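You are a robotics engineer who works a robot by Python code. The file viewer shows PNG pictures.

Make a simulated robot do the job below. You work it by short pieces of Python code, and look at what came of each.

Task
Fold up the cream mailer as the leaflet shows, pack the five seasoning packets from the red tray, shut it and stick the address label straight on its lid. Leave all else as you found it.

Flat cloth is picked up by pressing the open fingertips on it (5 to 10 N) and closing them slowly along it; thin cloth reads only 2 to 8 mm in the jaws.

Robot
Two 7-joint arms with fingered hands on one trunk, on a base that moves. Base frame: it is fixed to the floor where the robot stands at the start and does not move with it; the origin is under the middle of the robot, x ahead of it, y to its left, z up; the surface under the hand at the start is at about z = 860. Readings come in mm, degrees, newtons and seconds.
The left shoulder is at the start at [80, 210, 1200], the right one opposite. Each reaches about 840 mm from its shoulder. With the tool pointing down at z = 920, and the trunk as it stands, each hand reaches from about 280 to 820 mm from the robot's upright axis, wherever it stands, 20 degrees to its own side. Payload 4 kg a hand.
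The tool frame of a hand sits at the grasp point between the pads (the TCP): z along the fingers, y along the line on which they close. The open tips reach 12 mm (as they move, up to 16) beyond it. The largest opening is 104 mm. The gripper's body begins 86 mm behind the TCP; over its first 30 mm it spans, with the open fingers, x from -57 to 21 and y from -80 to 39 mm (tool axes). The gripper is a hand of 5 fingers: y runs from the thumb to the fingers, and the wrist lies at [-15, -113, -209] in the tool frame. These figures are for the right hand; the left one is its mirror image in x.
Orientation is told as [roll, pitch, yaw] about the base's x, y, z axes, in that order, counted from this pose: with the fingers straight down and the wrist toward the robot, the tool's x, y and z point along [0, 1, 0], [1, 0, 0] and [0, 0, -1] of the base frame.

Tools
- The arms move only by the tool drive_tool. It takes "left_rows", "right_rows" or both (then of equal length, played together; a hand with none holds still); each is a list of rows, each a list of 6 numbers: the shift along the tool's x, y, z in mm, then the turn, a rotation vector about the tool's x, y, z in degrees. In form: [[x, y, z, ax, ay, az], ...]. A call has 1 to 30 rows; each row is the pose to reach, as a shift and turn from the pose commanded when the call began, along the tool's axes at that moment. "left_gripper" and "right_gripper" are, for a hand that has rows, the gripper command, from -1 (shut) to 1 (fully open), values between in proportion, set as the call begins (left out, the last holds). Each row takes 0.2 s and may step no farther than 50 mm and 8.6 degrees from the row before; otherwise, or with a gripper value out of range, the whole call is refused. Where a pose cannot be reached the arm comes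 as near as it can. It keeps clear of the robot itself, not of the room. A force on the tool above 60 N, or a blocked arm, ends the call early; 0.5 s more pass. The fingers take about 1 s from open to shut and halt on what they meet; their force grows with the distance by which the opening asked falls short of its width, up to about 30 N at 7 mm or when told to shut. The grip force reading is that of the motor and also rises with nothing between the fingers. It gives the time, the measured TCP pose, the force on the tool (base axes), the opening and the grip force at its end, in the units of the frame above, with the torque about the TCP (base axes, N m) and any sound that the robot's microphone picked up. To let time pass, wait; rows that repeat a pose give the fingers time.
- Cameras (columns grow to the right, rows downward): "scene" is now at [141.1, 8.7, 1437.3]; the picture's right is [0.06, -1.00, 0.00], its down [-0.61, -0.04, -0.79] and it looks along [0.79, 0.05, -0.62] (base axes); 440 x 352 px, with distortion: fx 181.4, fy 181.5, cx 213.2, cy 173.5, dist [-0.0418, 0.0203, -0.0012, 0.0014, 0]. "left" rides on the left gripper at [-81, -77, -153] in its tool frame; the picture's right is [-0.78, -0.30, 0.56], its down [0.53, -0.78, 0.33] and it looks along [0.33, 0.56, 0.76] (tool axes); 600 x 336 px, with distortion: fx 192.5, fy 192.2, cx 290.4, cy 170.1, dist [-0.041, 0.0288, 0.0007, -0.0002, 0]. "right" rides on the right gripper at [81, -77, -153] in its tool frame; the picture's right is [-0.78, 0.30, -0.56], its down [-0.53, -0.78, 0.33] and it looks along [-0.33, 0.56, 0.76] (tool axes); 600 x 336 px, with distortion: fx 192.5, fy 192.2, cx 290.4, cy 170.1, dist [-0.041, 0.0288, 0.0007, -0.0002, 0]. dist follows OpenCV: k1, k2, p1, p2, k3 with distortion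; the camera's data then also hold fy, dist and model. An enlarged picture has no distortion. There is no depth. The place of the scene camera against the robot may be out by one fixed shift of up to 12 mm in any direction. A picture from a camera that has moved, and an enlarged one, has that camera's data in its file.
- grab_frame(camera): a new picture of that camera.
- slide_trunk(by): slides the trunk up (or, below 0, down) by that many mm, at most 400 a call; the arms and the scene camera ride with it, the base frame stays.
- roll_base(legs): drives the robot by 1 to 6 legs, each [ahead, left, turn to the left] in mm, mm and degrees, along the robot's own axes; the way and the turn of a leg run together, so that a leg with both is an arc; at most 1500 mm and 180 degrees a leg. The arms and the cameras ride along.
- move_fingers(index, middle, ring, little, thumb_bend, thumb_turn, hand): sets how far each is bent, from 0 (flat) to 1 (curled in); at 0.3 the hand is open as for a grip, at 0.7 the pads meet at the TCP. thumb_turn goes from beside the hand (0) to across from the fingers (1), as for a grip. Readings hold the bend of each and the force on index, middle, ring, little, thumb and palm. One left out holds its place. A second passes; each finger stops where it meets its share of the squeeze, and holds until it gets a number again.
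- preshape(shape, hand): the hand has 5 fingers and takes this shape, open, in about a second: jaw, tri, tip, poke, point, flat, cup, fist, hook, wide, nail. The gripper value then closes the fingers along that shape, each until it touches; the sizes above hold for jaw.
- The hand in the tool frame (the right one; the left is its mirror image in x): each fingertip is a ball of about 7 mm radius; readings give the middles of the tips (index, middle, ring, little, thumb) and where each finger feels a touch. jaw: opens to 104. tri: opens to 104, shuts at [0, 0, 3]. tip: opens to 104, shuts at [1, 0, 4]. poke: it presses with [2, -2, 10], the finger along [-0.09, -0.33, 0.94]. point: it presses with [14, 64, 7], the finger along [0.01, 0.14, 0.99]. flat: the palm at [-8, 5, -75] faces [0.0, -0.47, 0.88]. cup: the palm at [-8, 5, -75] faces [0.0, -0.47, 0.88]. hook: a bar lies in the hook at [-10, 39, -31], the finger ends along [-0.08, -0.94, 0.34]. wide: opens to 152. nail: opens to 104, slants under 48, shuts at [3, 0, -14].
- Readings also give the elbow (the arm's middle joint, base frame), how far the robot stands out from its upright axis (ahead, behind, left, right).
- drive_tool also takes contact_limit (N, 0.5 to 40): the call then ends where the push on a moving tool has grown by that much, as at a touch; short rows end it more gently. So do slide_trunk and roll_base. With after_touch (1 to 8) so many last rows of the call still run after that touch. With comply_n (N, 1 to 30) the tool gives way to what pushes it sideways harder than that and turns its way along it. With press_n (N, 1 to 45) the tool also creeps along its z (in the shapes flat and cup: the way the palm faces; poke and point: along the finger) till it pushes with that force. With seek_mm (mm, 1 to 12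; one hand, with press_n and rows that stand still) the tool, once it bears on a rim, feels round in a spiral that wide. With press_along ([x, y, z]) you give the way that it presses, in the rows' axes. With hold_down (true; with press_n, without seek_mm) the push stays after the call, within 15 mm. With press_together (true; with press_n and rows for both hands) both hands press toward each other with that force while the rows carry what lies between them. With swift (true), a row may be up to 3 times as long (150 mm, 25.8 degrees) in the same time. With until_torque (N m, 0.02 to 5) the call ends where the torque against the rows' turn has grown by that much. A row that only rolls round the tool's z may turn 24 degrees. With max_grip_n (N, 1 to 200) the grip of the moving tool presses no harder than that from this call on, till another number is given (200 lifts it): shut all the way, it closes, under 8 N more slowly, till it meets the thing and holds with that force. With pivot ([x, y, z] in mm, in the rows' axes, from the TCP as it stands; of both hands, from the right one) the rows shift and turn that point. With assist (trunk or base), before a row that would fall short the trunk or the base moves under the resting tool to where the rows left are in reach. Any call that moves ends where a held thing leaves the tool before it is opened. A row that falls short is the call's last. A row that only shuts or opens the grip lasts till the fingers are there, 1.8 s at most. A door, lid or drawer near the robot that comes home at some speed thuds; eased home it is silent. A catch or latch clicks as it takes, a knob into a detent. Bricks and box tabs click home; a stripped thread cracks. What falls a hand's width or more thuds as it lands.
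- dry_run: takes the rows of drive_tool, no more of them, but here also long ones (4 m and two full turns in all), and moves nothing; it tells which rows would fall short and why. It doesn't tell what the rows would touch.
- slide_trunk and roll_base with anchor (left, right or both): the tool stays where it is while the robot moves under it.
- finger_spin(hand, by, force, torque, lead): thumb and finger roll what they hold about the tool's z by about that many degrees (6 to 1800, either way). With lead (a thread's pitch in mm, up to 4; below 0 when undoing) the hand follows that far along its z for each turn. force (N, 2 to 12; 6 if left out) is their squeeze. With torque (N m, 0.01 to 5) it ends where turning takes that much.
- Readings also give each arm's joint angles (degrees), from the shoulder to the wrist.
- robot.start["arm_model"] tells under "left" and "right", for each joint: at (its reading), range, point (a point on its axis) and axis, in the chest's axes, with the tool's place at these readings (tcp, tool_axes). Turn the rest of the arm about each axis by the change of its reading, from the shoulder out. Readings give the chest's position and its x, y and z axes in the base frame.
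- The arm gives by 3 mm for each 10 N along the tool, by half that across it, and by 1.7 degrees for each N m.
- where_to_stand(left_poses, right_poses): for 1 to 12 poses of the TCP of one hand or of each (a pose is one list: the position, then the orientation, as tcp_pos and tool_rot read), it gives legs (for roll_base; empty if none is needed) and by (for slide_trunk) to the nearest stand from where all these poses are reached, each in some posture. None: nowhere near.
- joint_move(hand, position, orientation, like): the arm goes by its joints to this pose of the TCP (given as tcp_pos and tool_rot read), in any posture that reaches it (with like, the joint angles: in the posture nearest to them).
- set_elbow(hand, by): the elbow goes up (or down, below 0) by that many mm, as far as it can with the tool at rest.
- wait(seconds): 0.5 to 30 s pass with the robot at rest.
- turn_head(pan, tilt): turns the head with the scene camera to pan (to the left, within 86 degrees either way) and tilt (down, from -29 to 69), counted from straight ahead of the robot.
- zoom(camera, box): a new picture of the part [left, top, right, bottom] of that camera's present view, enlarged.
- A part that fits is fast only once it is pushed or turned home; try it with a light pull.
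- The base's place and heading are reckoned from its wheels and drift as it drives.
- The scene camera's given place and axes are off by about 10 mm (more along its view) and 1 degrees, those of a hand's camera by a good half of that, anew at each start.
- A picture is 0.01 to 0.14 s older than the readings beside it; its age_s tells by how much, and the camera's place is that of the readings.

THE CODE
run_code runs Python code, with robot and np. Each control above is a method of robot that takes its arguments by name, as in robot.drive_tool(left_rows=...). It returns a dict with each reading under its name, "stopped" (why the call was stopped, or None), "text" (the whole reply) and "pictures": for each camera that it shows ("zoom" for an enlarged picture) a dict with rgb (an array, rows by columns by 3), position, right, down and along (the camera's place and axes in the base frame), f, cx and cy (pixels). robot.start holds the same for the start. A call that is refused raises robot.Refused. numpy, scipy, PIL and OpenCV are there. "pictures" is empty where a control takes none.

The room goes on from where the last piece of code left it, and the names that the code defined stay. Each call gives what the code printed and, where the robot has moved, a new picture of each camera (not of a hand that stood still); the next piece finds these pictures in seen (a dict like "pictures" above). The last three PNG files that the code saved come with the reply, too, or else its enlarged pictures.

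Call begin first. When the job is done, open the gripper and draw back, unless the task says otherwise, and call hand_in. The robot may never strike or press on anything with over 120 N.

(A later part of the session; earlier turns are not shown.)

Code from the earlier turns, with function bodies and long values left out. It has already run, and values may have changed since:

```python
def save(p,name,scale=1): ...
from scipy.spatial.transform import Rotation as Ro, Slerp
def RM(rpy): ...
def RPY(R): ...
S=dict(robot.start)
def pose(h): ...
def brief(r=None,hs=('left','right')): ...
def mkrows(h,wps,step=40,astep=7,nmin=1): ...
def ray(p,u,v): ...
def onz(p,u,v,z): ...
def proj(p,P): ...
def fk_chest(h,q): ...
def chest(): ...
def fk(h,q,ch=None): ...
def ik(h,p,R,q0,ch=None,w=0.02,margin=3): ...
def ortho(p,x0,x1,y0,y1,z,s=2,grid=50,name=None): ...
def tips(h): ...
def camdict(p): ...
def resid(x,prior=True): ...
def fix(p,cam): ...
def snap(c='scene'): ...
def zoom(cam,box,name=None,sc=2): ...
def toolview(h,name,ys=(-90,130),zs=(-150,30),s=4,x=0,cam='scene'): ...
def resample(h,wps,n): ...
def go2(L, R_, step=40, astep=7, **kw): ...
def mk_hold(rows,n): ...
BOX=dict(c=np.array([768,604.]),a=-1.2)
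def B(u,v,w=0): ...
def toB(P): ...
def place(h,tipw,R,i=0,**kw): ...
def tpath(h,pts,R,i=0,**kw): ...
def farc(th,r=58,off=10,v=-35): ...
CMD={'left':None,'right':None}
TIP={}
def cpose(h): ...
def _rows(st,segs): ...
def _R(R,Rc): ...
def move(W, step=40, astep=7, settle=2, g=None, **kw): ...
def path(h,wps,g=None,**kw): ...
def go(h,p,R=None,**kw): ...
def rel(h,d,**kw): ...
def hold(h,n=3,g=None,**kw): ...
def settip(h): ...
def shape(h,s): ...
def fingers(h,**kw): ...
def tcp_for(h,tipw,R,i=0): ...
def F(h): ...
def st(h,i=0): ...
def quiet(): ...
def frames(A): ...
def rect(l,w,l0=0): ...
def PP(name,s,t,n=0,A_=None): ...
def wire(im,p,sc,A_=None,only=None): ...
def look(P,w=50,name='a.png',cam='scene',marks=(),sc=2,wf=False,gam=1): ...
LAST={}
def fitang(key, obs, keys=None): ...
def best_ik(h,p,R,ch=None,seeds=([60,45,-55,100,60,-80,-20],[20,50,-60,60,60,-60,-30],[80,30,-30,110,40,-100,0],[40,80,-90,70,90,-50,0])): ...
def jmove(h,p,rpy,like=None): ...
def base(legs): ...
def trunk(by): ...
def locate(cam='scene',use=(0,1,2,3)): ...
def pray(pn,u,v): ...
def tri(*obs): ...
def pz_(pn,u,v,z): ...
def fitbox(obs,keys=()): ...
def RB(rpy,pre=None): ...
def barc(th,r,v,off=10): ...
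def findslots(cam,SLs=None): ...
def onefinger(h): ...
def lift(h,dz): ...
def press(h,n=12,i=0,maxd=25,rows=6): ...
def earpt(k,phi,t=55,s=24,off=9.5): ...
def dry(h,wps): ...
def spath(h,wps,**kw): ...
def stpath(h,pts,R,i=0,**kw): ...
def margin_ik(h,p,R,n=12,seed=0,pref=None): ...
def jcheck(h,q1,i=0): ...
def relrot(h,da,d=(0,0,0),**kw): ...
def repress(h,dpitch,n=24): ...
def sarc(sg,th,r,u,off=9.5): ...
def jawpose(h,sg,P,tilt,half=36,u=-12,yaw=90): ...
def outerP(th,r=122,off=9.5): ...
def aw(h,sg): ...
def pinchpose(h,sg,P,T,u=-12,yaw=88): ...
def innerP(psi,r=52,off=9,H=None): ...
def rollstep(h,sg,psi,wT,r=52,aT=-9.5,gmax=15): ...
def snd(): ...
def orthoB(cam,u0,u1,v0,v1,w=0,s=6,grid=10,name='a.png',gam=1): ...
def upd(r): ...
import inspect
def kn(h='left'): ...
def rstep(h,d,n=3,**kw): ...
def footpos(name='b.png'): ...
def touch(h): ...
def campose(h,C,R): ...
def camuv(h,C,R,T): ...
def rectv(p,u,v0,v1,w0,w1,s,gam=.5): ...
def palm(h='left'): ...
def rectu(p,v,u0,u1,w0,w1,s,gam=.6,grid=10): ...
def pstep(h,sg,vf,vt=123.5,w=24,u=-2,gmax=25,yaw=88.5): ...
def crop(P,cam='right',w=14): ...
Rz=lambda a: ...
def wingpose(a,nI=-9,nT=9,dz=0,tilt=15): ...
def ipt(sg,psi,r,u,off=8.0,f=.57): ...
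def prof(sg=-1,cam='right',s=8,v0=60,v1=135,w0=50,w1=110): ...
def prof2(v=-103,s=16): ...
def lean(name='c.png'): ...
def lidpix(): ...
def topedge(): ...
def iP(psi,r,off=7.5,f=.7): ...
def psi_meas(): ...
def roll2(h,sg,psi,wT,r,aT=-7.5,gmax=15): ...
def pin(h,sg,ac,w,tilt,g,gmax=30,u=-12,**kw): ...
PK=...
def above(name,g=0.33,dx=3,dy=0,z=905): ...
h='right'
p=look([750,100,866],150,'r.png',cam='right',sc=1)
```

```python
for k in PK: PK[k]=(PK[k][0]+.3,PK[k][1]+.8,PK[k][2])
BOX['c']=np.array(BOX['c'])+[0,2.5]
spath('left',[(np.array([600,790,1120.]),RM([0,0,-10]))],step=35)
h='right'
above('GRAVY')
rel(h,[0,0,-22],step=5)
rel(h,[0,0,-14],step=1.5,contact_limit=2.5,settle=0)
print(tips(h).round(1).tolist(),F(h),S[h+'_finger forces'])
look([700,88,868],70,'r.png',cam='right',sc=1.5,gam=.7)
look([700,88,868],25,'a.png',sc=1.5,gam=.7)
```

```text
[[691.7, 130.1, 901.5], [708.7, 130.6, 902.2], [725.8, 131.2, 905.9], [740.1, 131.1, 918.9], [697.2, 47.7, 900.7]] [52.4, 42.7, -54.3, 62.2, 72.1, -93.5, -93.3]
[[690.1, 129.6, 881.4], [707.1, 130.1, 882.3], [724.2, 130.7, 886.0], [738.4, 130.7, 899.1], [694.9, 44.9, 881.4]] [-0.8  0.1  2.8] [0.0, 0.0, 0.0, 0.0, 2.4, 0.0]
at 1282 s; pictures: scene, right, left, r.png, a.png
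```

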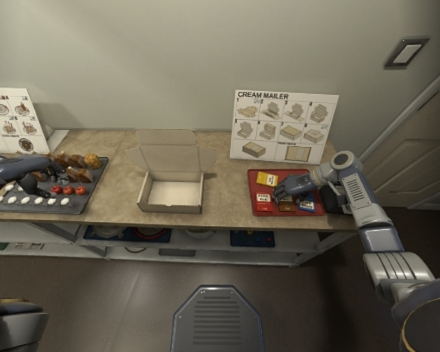

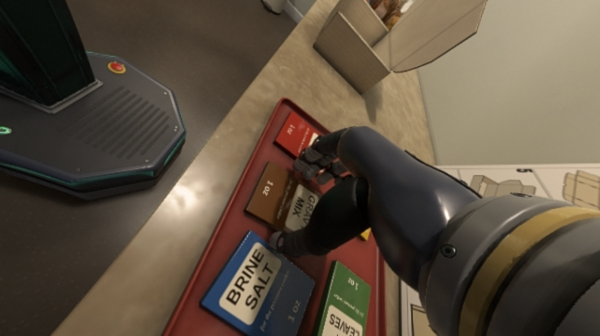

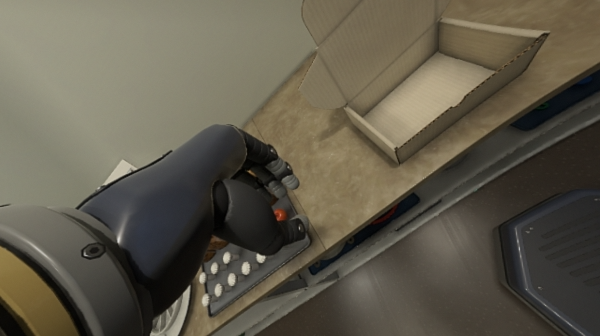

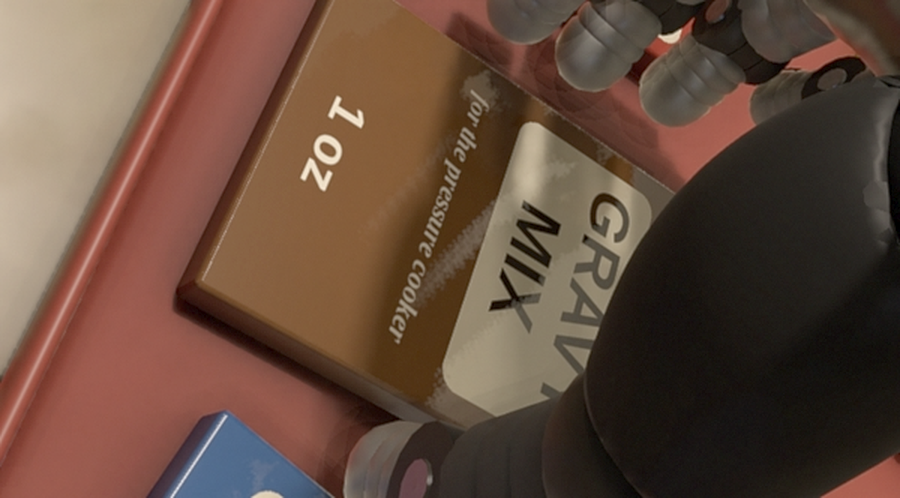

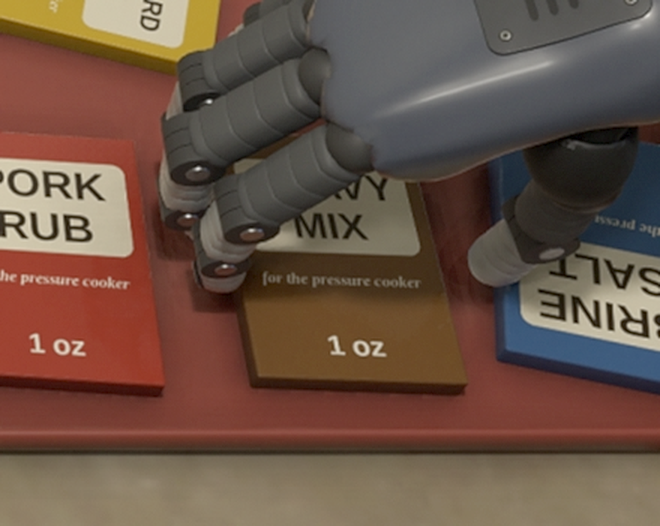

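```python
h='right'
def touchw(h):
    p,R=pose(h); return [None if t is None else (p+R@np.array(t)).round(1).tolist() for t in S[h+'_touch']]
print(touchw(h))
rel(h,[0,0,5],step=5); rel(h,[10,2,0],step=5)
rel(h,[0,0,-20],step=1.5,contact_limit=2.5,settle=0)
print(tips(h).round(1).tolist(),F(h),S[h+'_finger forces'],touchw(h))
look([700,88,868],25,'a.png',sc=1.5,gam=.7)
```

```text
[None, None, None, None, [691.0, 40.8, 873.0]]
[[701.2, 131.3, 872.3], [718.2, 131.8, 873.1], [735.3, 132.3, 876.8], [749.5, 132.3, 889.8], [705.9, 46.6, 871.9]] [ 0.2 -0.5  0.2] [0.1, 0.1, 0.0, 0.0, 0.1, 0.1] [None, None, None, None, [701.9, 42.6, 863.5]]
at 1287 s; pictures: scene, right, a.png
```

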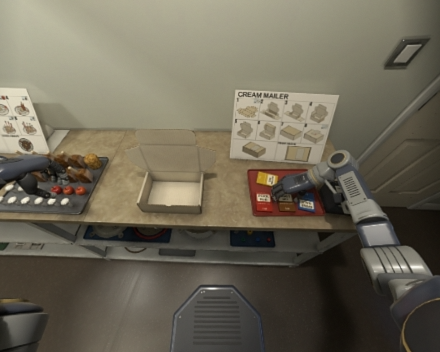

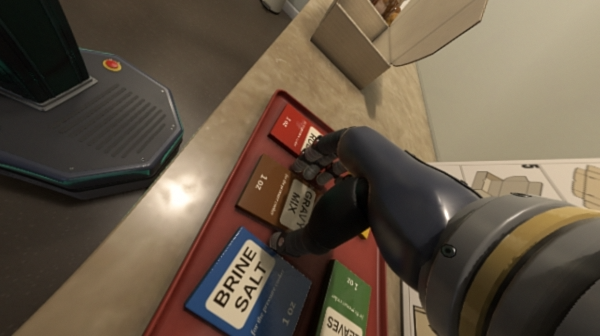

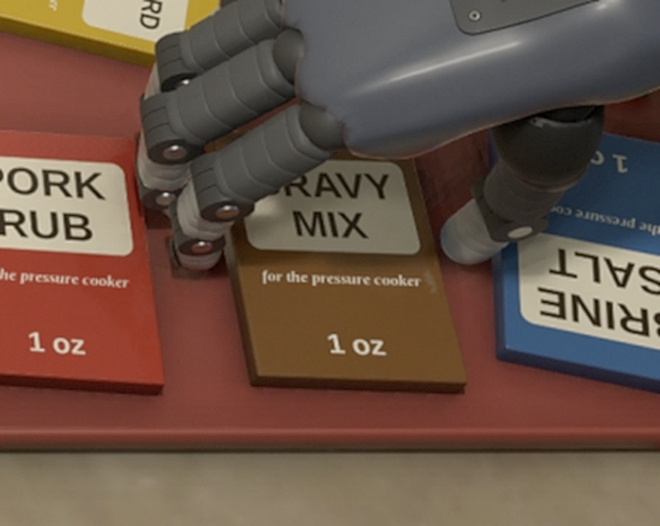

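```python
h='right'
def grab(gmax=7,pn=3):
    r=hold(h,3,press_n=pn); 
    r=hold(h,8,g=-1,max_grip_n=gmax,press_n=pn)
    print('closed',S[h+'_width'],tips(h)[[0,1,4]].round(1).tolist(),F(h),S[h+'_finger forces'],touchw(h))
    CMD[h]=None
    rel(h,[0,0,10],step=3); print(S[h+'_width'],S[h+'_finger forces'],F(h),touchw(h))
    rel(h,[0,0,25],step=6); print(S[h+'_width'],S[h+'_finger forces'],F(h),touchw(h),snd())
grab()
look(pose(h)[0],80,'r.png',cam='right',sc=1.5,gam=.7)
look(pose(h)[0],25,'a.png',sc=1.5,gam=.7)
```

```text
closed 56.8 [[701.0, 124.6, 872.8], [717.9, 123.1, 871.9], [705.4, 50.8, 872.0]] [ 0.2 -0.9  3.2] [3.2, 1.8, 1.2, 0.1, 9.7, 0.0] [[701.1, 119.1, 872.5], [716.8, 117.3, 872.9], [734.8, 117.0, 872.2], None, [705.1, 53.2, 869.2]]
56.7 [3.8, 2.2, 0.6, 0.0, 6.7, 0.0] [ 0.3  0.  -0.4] [[700.4, 118.1, 881.1], [715.6, 118.4, 882.5], [734.3, 116.8, 880.8], None, [705.3, 56.5, 881.0]]
55.5 [4.1, 2.5, 0.7, 0.1, 7.0, 0.0] [ 0.   0.1 -0.2] [[698.6, 117.2, 905.4], [715.1, 118.3, 905.0], [731.9, 118.2, 903.3], None, [705.2, 55.7, 905.1]] []
at 1294 s; pictures: scene, right, r.png, a.png
```

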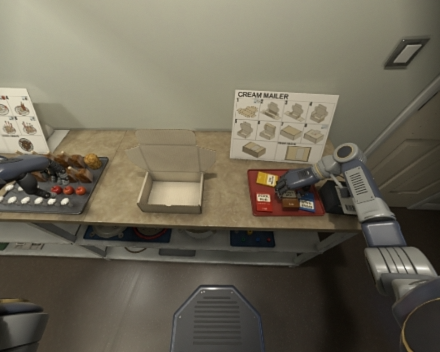

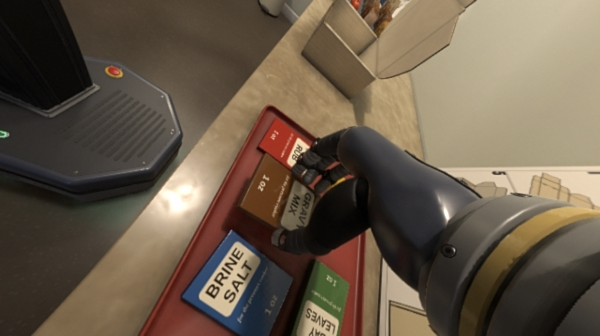

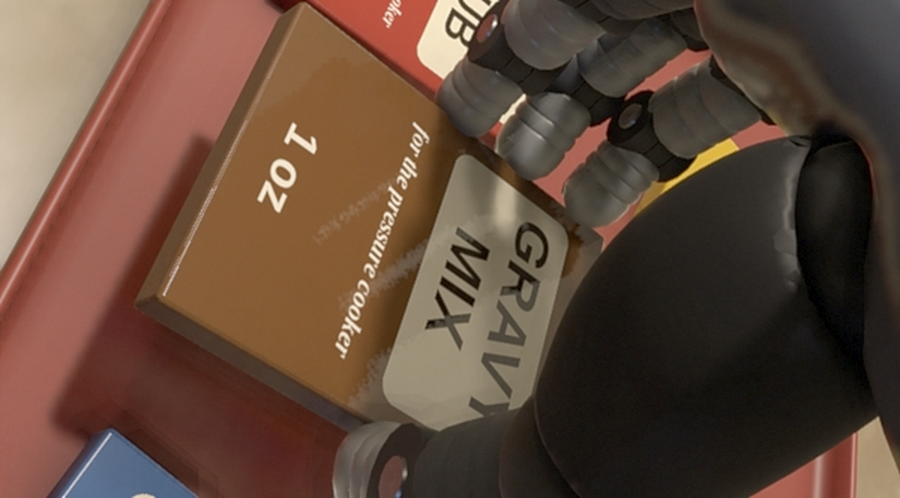

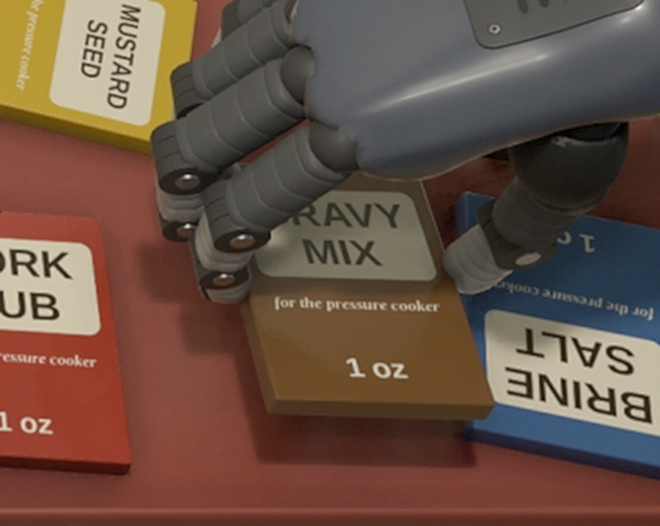

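```python
h='right'
def deliver(v,wfloor,u=4,yaw=90):
    p,R=cpose(h); Rb=RB([0,-1.5,yaw])
    r=spath(h,[(np.r_[p[:2],965],R),(B(-8,-170,102),Rb),(B(u,v,102),Rb)],step=22,astep=5,settle=1)
    print(S[h+'_width'],S[h+'_finger forces'],snd())
    if r['stopped']: return
    spath(h,[(B(u,v,wfloor+22),Rb)],step=14,settle=1)
    rel(h,[0,0,-14],step=1.5,contact_limit=2,settle=0)
    print(toB(pose(h)[0]),F(h),S[h+'_finger forces'])
    rel(h,[0,0,1],step=1,settle=0)
    hold(h,5,g=0.27,max_grip_n=200); print(S[h+'_width'],S[h+'_finger forces'],snd())
    rel(h,[0,0,110-toB(pose(h)[0])[2]],step=15)
deliver(42,0)
look(B(0,0,20),45,'a.png',sc=1.5)
```

```text
55.0 [4.1, 2.5, 0.3, 0.1, 6.8, 0.0] []
[ 5.2 45.1 13.9] [-0.7 -0.5  1.5] [3.8, 2.5, 1.6, 0.0, 6.7, 0.1]
68.2 [0.1, 0.5, 0.1, 0.0, 0.1, 0.0] []
at 1308 s; pictures: scene, right, a.png
```

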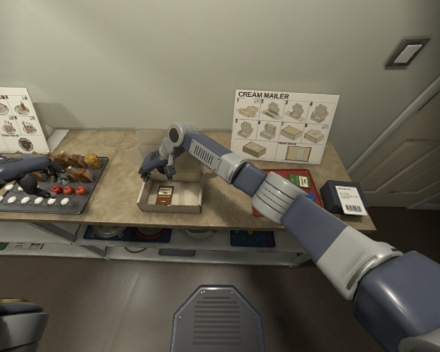

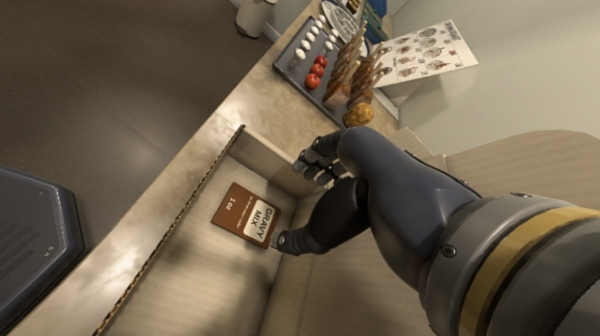

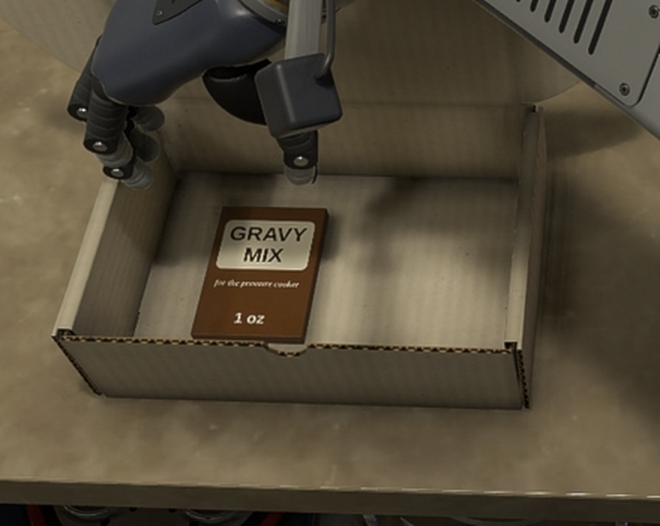

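```python
h='right'
def leave():
    spath(h,[(B(-8,-170,115),RB([0,-1.5,90]))],step=35,settle=0)
leave()
above('PORK',g=0.7,dx=-3,dy=-12,z=900)
rel(h,[0,0,-12],step=5)
rel(h,[0,0,-18],step=1.5,contact_limit=2.5,settle=0)
print(tips(h).round(1).tolist(),F(h),S[h+'_finger forces'],touchw(h))
look([700,190,868],25,'a.png',sc=1.5,gam=.7)
```

```text
[[702.5, 216.6, 894.9], [718.8, 215.6, 895.3], [736.1, 214.1, 899.6], [750.9, 210.9, 913.9], [702.2, 113.3, 893.1]] [44.0, 36.3, -49.8, 68.1, 65.4, -88.9, -84.1]
[[700.3, 216.8, 872.8], [716.6, 215.7, 873.2], [733.9, 214.2, 877.6], [748.6, 211.0, 891.8], [699.6, 113.5, 871.4]] [-0.2  0.3  1.3] [0.0, 0.1, 0.0, 0.0, 1.4, 0.0] [None, None, None, None, [698.1, 111.0, 864.4]]
at 1318 s; pictures: scene, right, a.png
```

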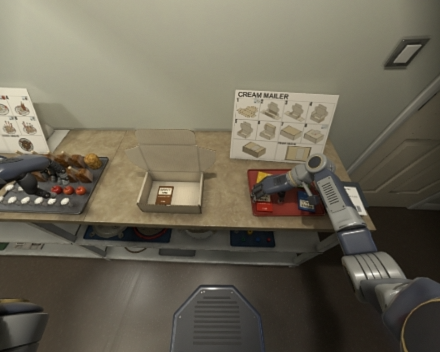

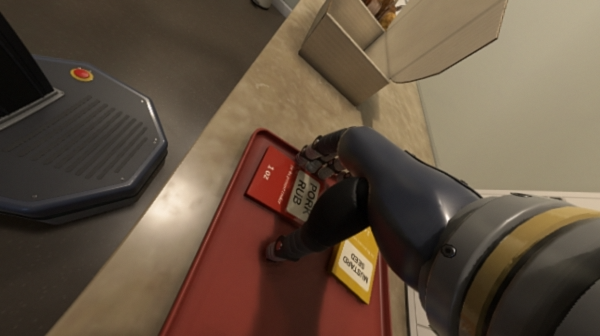

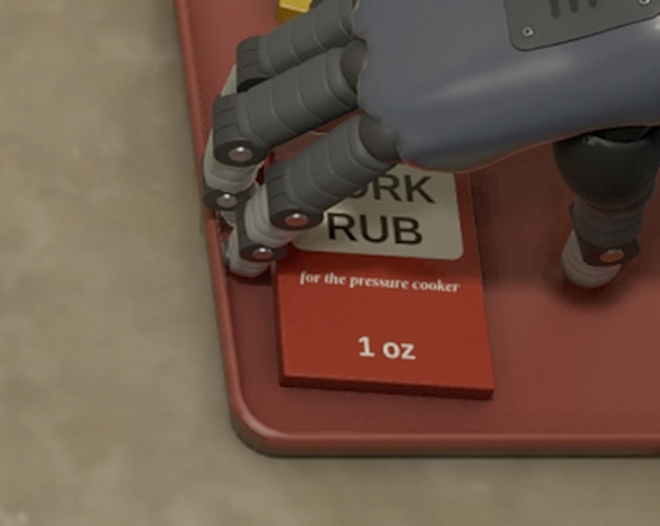

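```python
h='right'
p,R=pose(h); CMD[h]=None; path(h,[(p+[0,0,-0.5],R@Ro.from_euler('x',1.0,degrees=True).as_matrix())],settle=1)
grab()
look(pose(h)[0],25,'a.png',sc=1.5,gam=.7)
```

```text
closed 56.3 [[699.0, 201.0, 871.6], [715.9, 199.5, 871.5], [700.6, 126.8, 871.7]] [-0.  -0.3  3.4] [4.1, 2.7, 0.7, 0.0, 8.3, 0.0] [[698.4, 196.2, 871.0], [715.2, 195.2, 869.3], [733.1, 193.3, 872.1], None, [699.7, 131.1, 870.6]]
56.6 [3.8, 2.0, 0.9, 0.1, 7.0, 0.0] [-0.4 -0.1 -0.3] [[697.4, 195.7, 879.4], [715.3, 193.2, 880.6], [731.8, 192.7, 879.7], None, [700.2, 132.9, 880.7]]
56.6 [3.8, 2.1, 0.9, 0.0, 7.0, 0.0] [ 0.   0.1 -0.3] [[698.1, 197.2, 907.3], [715.0, 195.6, 906.8], [731.5, 194.8, 907.6], None, [700.0, 134.8, 907.4]] []
at 1325 s; pictures: scene, right, a.png
```

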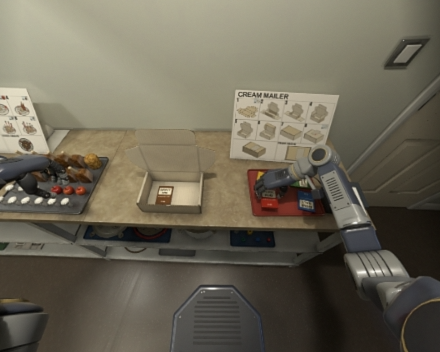

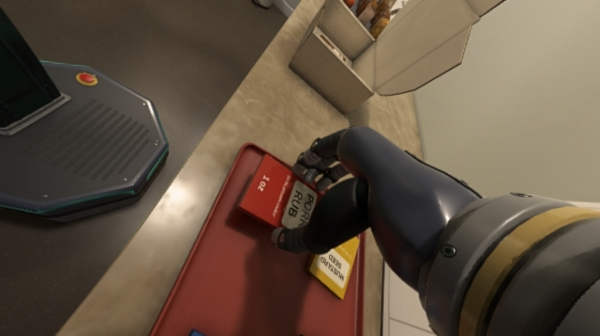

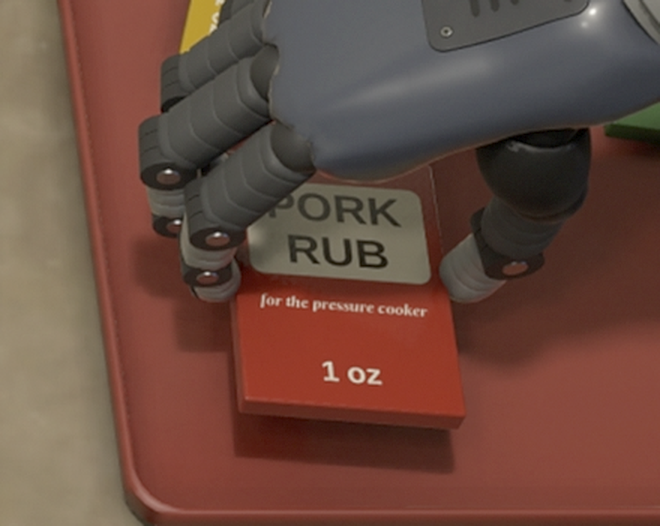

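```python
deliver(-37,0,u=3)
look(B(0,0,20),45,'b.png',sc=1.5)
leave()
above('MUSTARD',g=0.4,dx=0,dy=0,z=900)
rel(h,[0,0,-12],step=5)
rel(h,[0,0,-18],step=1.5,contact_limit=2.5,settle=0)
print(tips(h).round(1).tolist(),F(h),S[h+'_finger forces'],touchw(h))
look(pose(h)[0],80,'r.png',cam='right',sc=1.5,gam=.7)
```

```text
56.6 [3.8, 2.1, 0.9, 0.0, 6.9, 0.0] []
[  3.7 -35.6  12.9] [-0.1  0.4  0.2] [3.7, 2.2, 1.1, 0.1, 7.0, 0.0]
67.8 [0.0, 0.3, 0.0, 0.1, 0.0, 0.0] []
[[850.2, 136.6, 897.7], [845.5, 120.0, 897.2], [841.2, 104.4, 901.0], [838.1, 88.7, 914.4], [765.3, 156.6, 896.3]] [27.5, 27.1, -42.2, 77.4, -3.0, -65.2, 35.0]
[[849.6, 137.6, 873.5], [844.9, 121.0, 873.1], [840.6, 105.4, 876.9], [837.5, 89.7, 890.3], [764.6, 157.6, 872.3]] [ 0.8 -0.1  2.3] [0.1, 0.0, 0.0, 0.0, 1.2, 0.0] [None, None, None, None, [760.9, 162.6, 864.2]]
at 1348 s; pictures: scene, right, b.png, r.png
```

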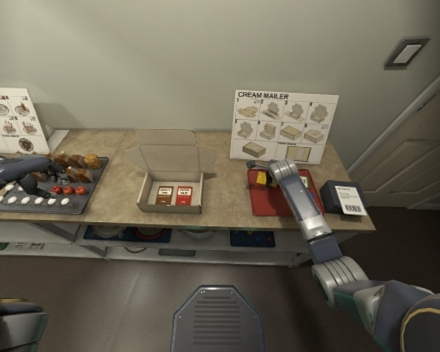

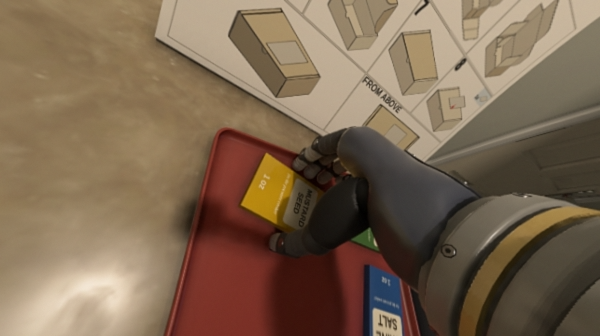

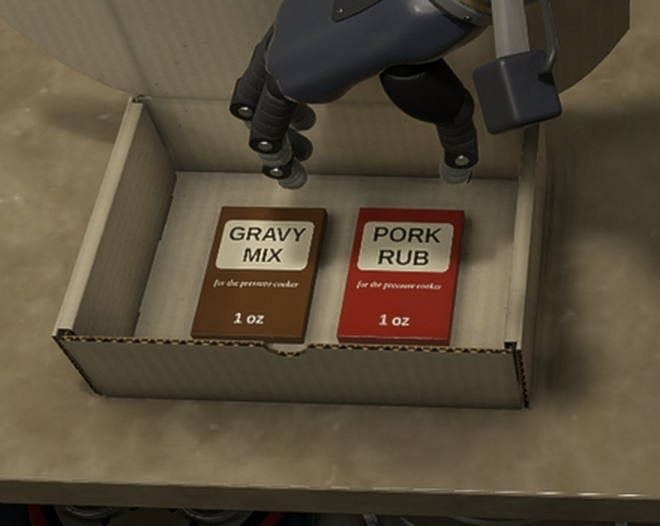

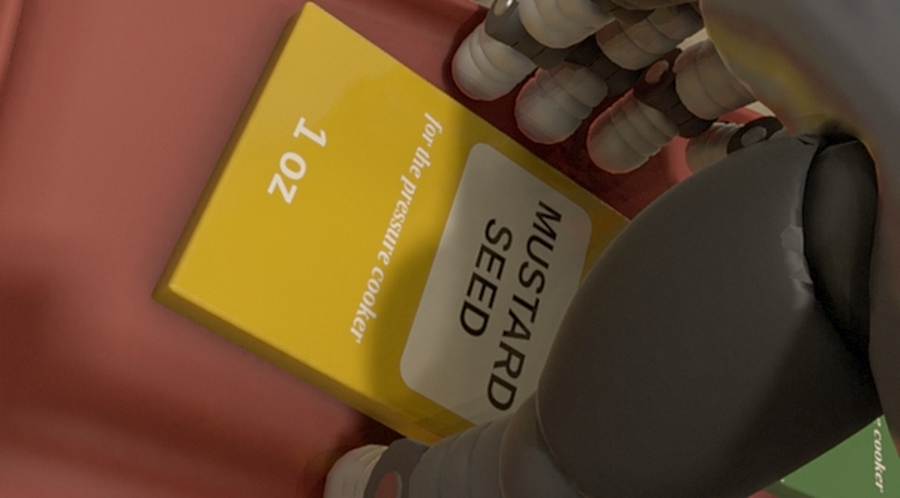

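```python
h='right'
def level(a=0.8):
    p,R=pose(h); CMD[h]=None; path(h,[(p+[0,0,-0.5],R@Ro.from_euler('x',a,degrees=True).as_matrix())],settle=1)
def deliver(v,wfloor,u=3,yaw=90):
    p,R=cpose(h); Rb=RB([0,-0.7,yaw])
    r=spath(h,[(np.r_[p[:2],950],R),(np.array([700,250,965.]),Rb),(B(-8,-170,102),Rb),(B(u,v,102),Rb)],step=22,astep=6,settle=1)
    print(S[h+'_width'],S[h+'_finger forces'],snd())
    if r['stopped']: return
    spath(h,[(B(u,v,wfloor+22),Rb)],step=14,settle=1)
    rel(h,[0,0,-13],step=1.5,contact_limit=1.5,settle=0)
    print(toB(pose(h)[0]),F(h),S[h+'_finger forces'])
    rel(h,[0,0,1],step=1,settle=0)
    hold(h,7,g=0.33,max_grip_n=200); print(S[h+'_width'],S[h+'_finger forces'],snd())
    rel(h,[0,0,110-toB(pose(h)[0])[2]],step=12)
def leave():
    spath(h,[(B(-8,-170,115),RB([0,-1.5,90])),(np.array([700,250,1000.]),RB([0,-1.5,90]))],step=35,settle=0)
level(); grab()
if S[h+'_width']>50: deliver(42,8.5)
look(B(0,0,20),45,'b.png',sc=1.5)
```

```text
closed 56.0 [[842.7, 140.2, 872.0], [838.4, 124.0, 872.0], [772.6, 155.2, 871.4]] [-0.6  0.1  3.3] [2.9, 2.5, 1.2, 0.0, 9.1, 0.0] [[838.2, 141.1, 872.0], [832.7, 125.5, 872.2], [827.1, 109.4, 873.5], None, [774.3, 154.9, 869.0]]
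55.6 [3.3, 2.6, 1.1, 0.0, 7.0, 0.1] [-0.   0.1 -0.8] [[836.3, 141.7, 879.8], [831.0, 125.2, 880.3], [825.8, 109.0, 880.4], None, [774.9, 154.3, 880.4]]
56.8 [3.1, 2.6, 1.1, 0.1, 6.6, 0.0] [ 0.3 -0.3 -0.1] [[836.6, 140.6, 907.0], [832.4, 124.7, 906.2], [827.6, 108.8, 906.5], None, [776.0, 151.3, 907.1]] []
56.2 [3.4, 3.0, 0.7, 0.0, 6.9, 0.0] []
[ 5.6 45.5 23.2] [ 0.6 -0.5  0.7] [3.0, 2.8, 2.3, 0.1, 6.8, 0.0]
69.4 [0.1, 0.5, 0.0, 0.0, 0.0, 0.1] []
at 1371 s; pictures: scene, right, b.png
```

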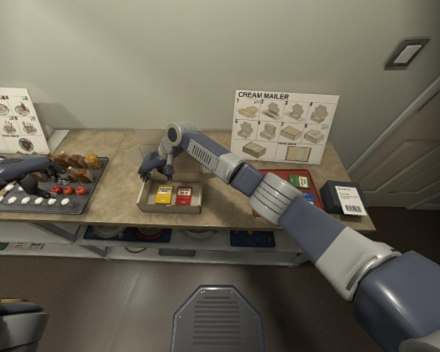

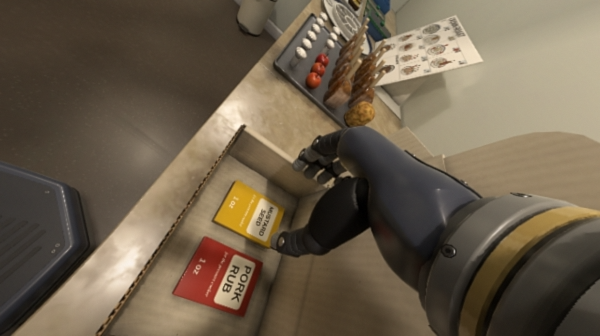

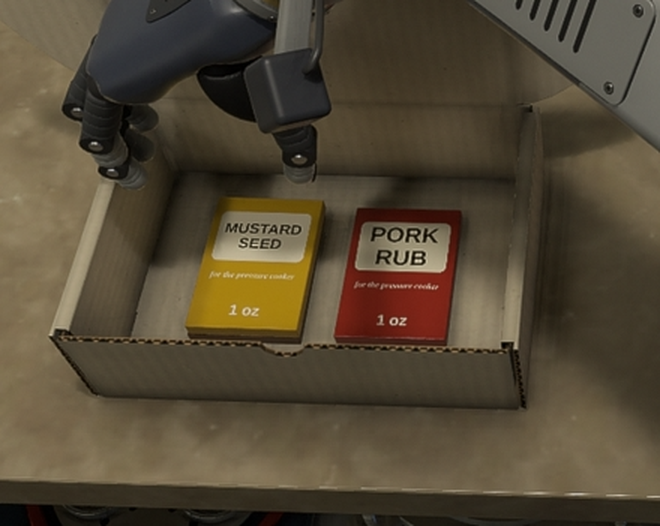

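```python
h='right'
leave()
above('BAY',g=0.3,dx=2,dy=2,z=900)
rel(h,[0,0,-12],step=5)
rel(h,[0,0,-18],step=1.5,contact_limit=2.5,settle=0)
print(tips(h).round(1).tolist(),F(h),S[h+'_finger forces'],touchw(h))
look(pose(h)[0],80,'r.png',cam='right',sc=1.5,gam=.7)
```

```text
[[842.2, 8.3, 895.2], [839.4, -9.1, 895.3], [837.8, -24.5, 899.5], [835.4, -40.0, 911.4], [759.0, 16.1, 894.2]] [44.1, 28.4, -35.7, 73.4, 16.0, -58.4, 0.5]
[[842.3, 8.7, 873.9], [839.4, -8.7, 874.0], [837.8, -24.1, 878.2], [835.4, -39.5, 890.1], [759.1, 16.7, 873.1]] [0.  0.7 2. ] [0.0, 0.1, 0.1, 0.1, 1.2, 0.0] [None, None, None, None, [754.6, 20.8, 864.8]]
at 1383 s; pictures: scene, right, r.png
```

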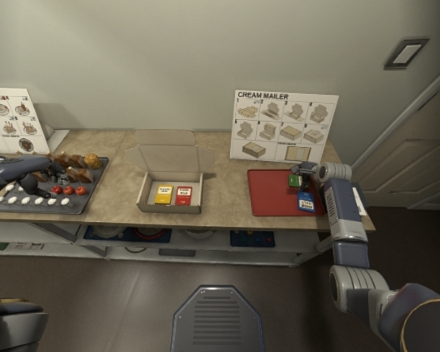

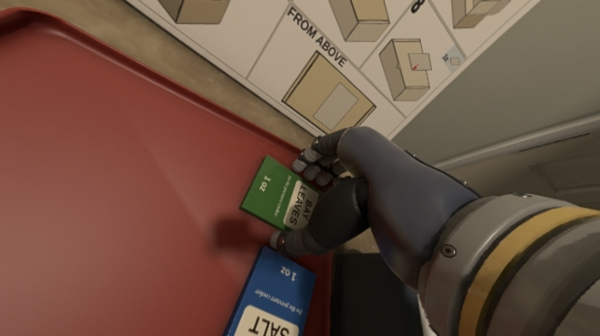

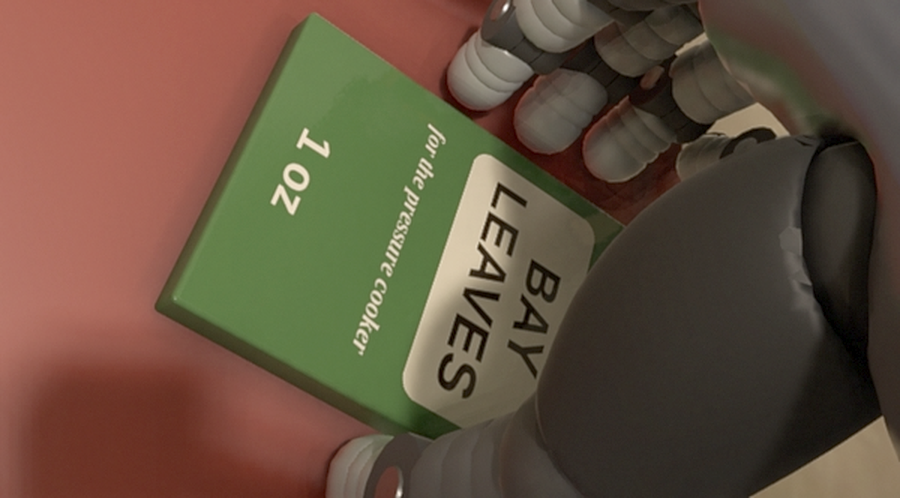

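```python
h='right'
level(); grab()
if S[h+'_width']>50: deliver(-37,8.5)
look(B(0,0,20),45,'b.png',sc=1.5)
leave()
spath(h,[(np.array([690,60,1040.]),RM([0,0,10]))],step=35)
p=look([720,-20,900],150,'r.png',cam='right',sc=1.5)
ortho(p,620,890,-170,160,872,s=2.7,grid=20,name='c.png')
```

```text
closed 57.8 [[833.4, 9.5, 873.4], [831.9, -7.1, 872.3], [761.2, 15.4, 873.6]] [-0.6  0.2  3.6] [3.1, 1.8, 0.9, 0.1, 8.7, 0.0] [[829.3, 11.6, 871.0], [826.2, -6.6, 873.4], [823.3, -22.7, 873.6], None, [762.8, 15.4, 869.9]]
57.7 [3.5, 2.0, 1.1, 0.1, 6.5, 0.1] [ 0.1 -0.1 -0. ] [[832.1, 9.6, 881.7], [829.6, -7.1, 882.1], [826.0, -22.6, 883.4], None, [769.6, 15.0, 882.1]]
57.7 [3.5, 2.1, 1.0, 0.1, 6.4, 0.0] [-0.1  0.1 -0.7] [[829.1, 9.5, 905.5], [826.9, -6.7, 905.5], [823.8, -23.3, 905.9], None, [767.7, 14.0, 905.5]] []
57.6 [4.1, 2.3, 0.3, 0.0, 6.6, 0.0] []
[  4.  -35.6  23.1] [0.3 0.5 0.4] [3.9, 2.5, 1.6, 0.0, 6.7, 0.1]
69.1 [0.0, 0.1, 0.1, 0.0, 0.0, 0.1] []
at 1412 s; pictures: scene, right, b.png, r.png, c.png
```

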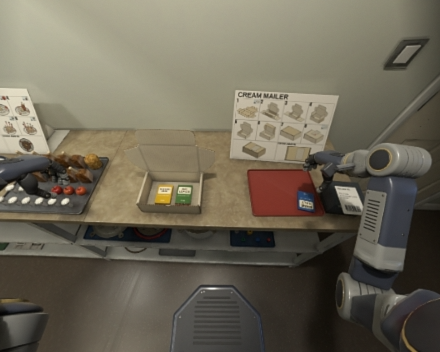

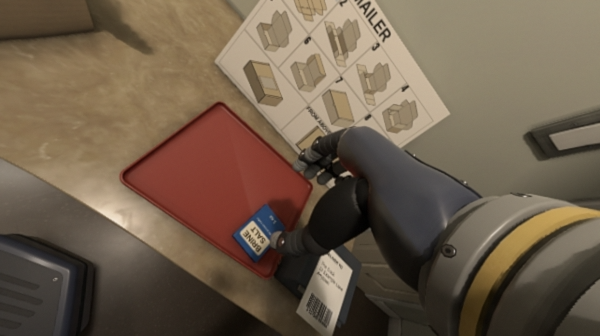

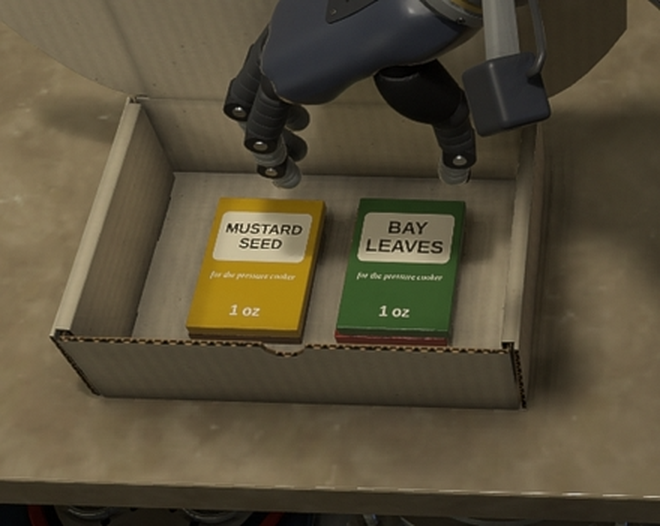

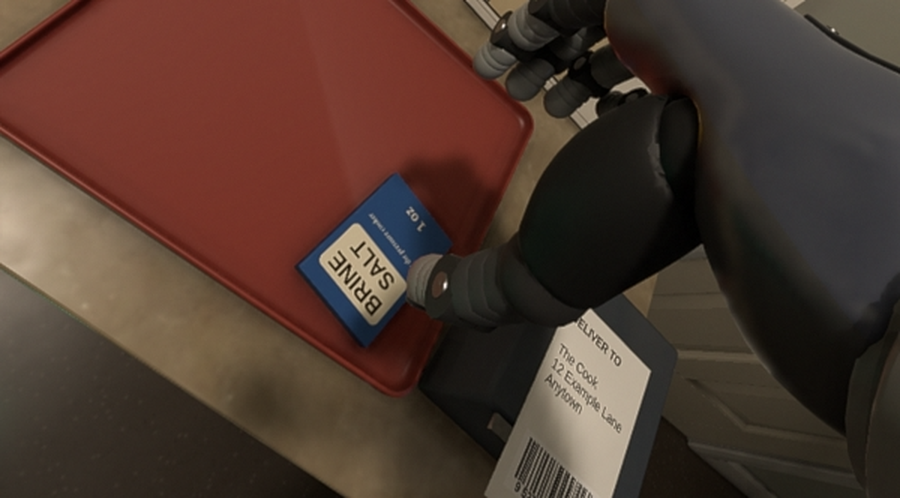

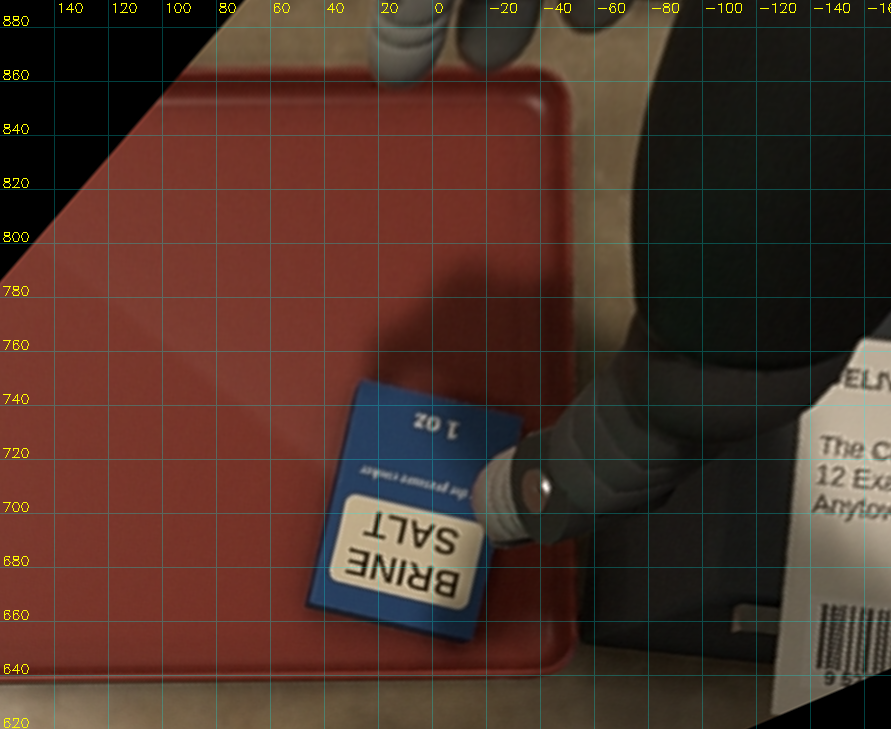

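```python
h='right'
R=RM([0,3,90]); hold(h,1,g=-0.5,max_grip_n=200)
spath(h,[(np.array([742,150,980.]),R)],step=35); settip(h)
mid=(TIP[h][0]+TIP[h][1])/2
stpath(h,[[750,203,885]],R,i=mid,step=20)
rel(h,[0,0,-16],step=1.5,contact_limit=2,settle=0); print(tips(h).round(1).tolist(),touchw(h))
CMD[h]=None; rel(h,[0,0,0.8],step=1)
for k in range(4):
    rel(h,[0,8,0],step=3); print(tips(h)[0].round(1),F(h),S[h+'_finger forces'],touchw(h)[:2])
p=look([750,100,866],60,'a.png',sc=1)
ortho(p,600,950,-200,350,872,s=1.6,name='c.png')
```

```text
[[741.3, 202.0, 872.0], [758.4, 202.4, 872.1], [774.6, 202.8, 875.8], [789.0, 205.5, 888.1], [748.2, 161.2, 875.4]] [[737.7, 202.8, 863.7], None, None, None, None]
[741.7 211.5 873.1] [-0.  -0.2  0.8] [0.0, 0.9, 0.0, 0.0, 0.0, 0.0] [None, [759.0, 226.7, 873.0]]
[740.8 218.4 875. ] [-0.8 -0.7  2.3] [0.1, 1.8, 0.0, 0.1, 0.0, 0.0] [None, [757.7, 232.8, 873.5]]
[740.8 227.7 875. ] [-0.3 -0.9  3.2] [0.1, 3.6, 0.0, 0.1, 0.1, 0.1] [None, [756.8, 242.0, 875.3]]
[741.3 235.2 874.8] [-0.2 -1.5  3.8] [0.1, 4.0, 0.0, 0.1, 0.0, 0.0] [None, [757.7, 249.8, 874.9]]
at 1426 s; pictures: scene, right, a.png, c.png
```

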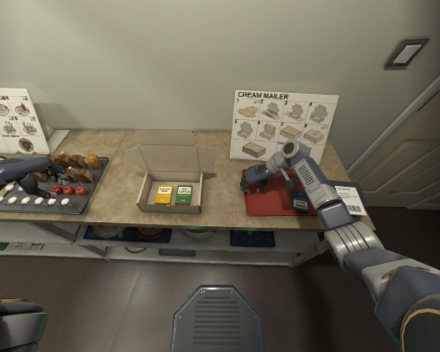

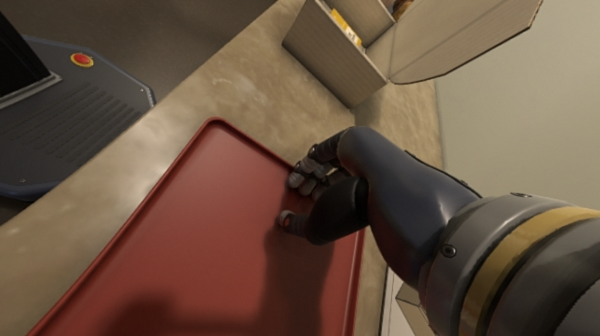

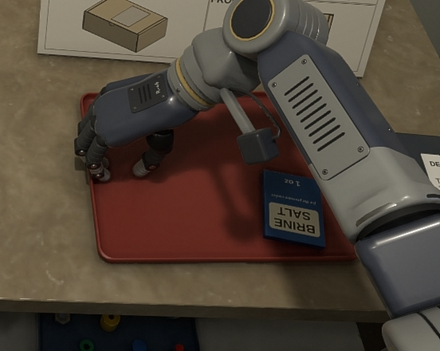

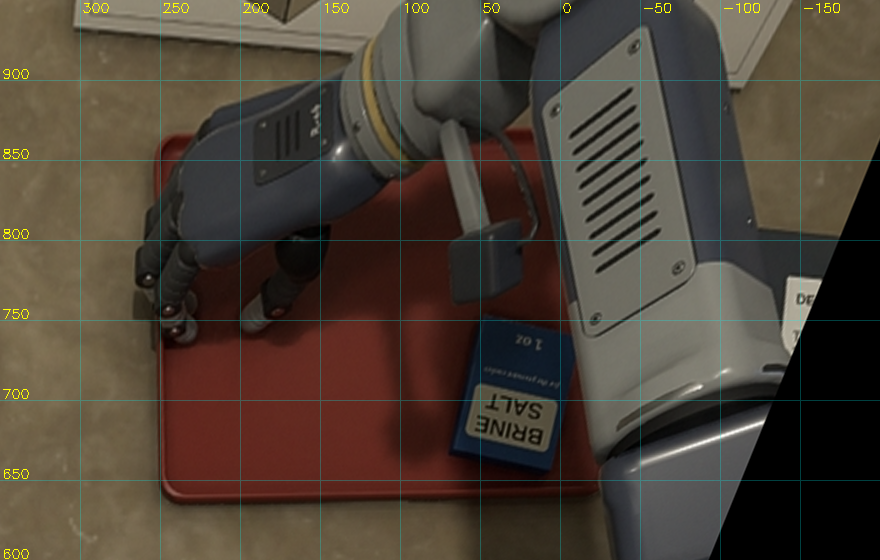

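```python
h='right'; CMD[h]=None
rel(h,[0,-4,4],step=3); rel(h,[0,-5,40],step=15)
spath(h,[(np.array([640,60,1050.]),RM([0,-15,-10]))],step=35,g=0.33)
p=look([720,30,872],90,'r.png',cam='right',sc=1)
ortho(p,620,800,-70,130,872,s=3.5,grid=20,name='c.png')
p=look([690,-110,940],80,'s.png',cam='right',sc=1.5)
p=look([690,-110,940],32,'a.png',sc=2)
```

```text
at 1432 s; pictures: scene, right, c.png, s.png, a.png
```

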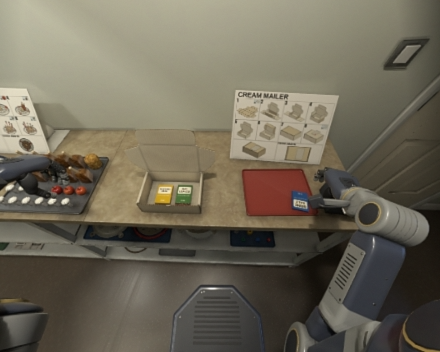

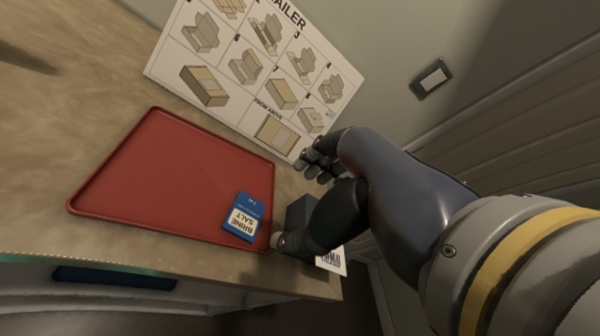

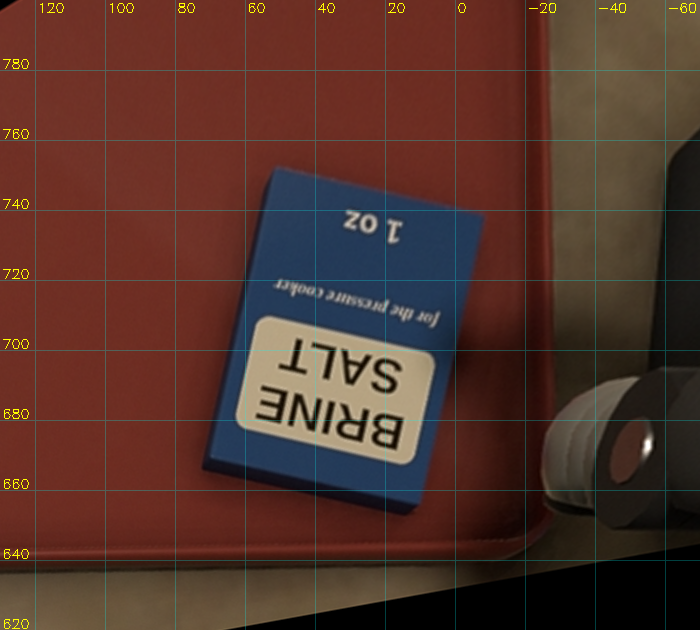

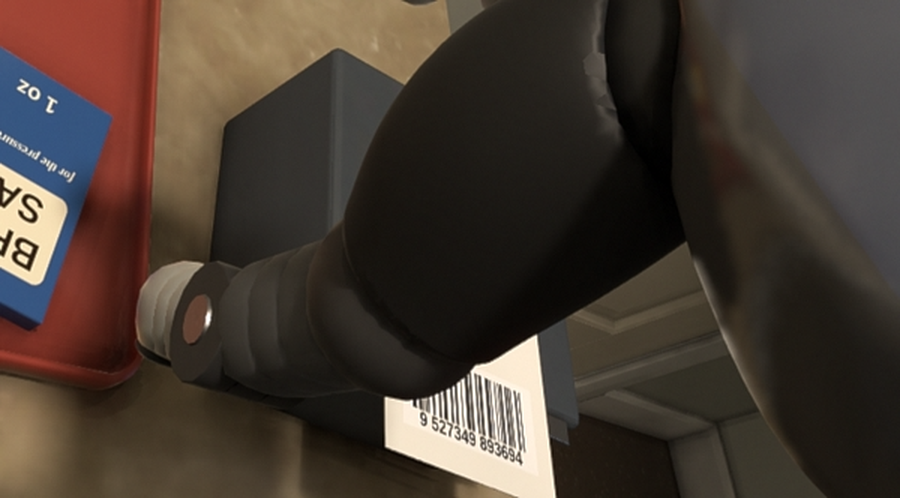

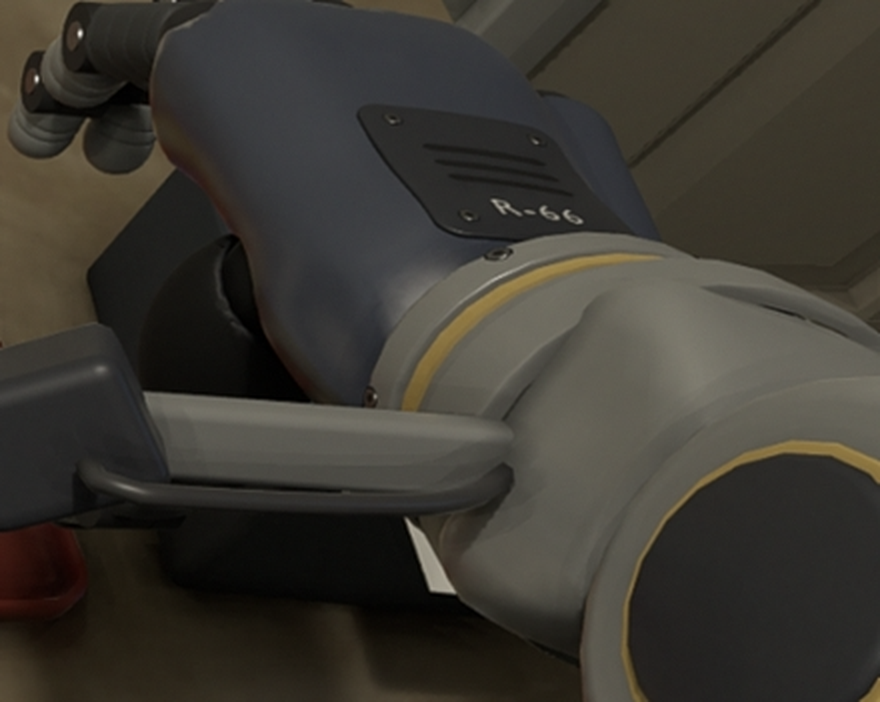

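```python
print(tri(('s',385,447),('a',430,592)), tri(('s',338,50),('a',185,168)))
PK['BRINE']=(704,30.7,77.3)
```

```text
(array([626.2, -91.2, 920.3]), np.float64(0.9)) (array([740.5, -50.6, 954.5]), np.float64(0.9))
at 1432 s; pictures: none, as the robot has not moved
```

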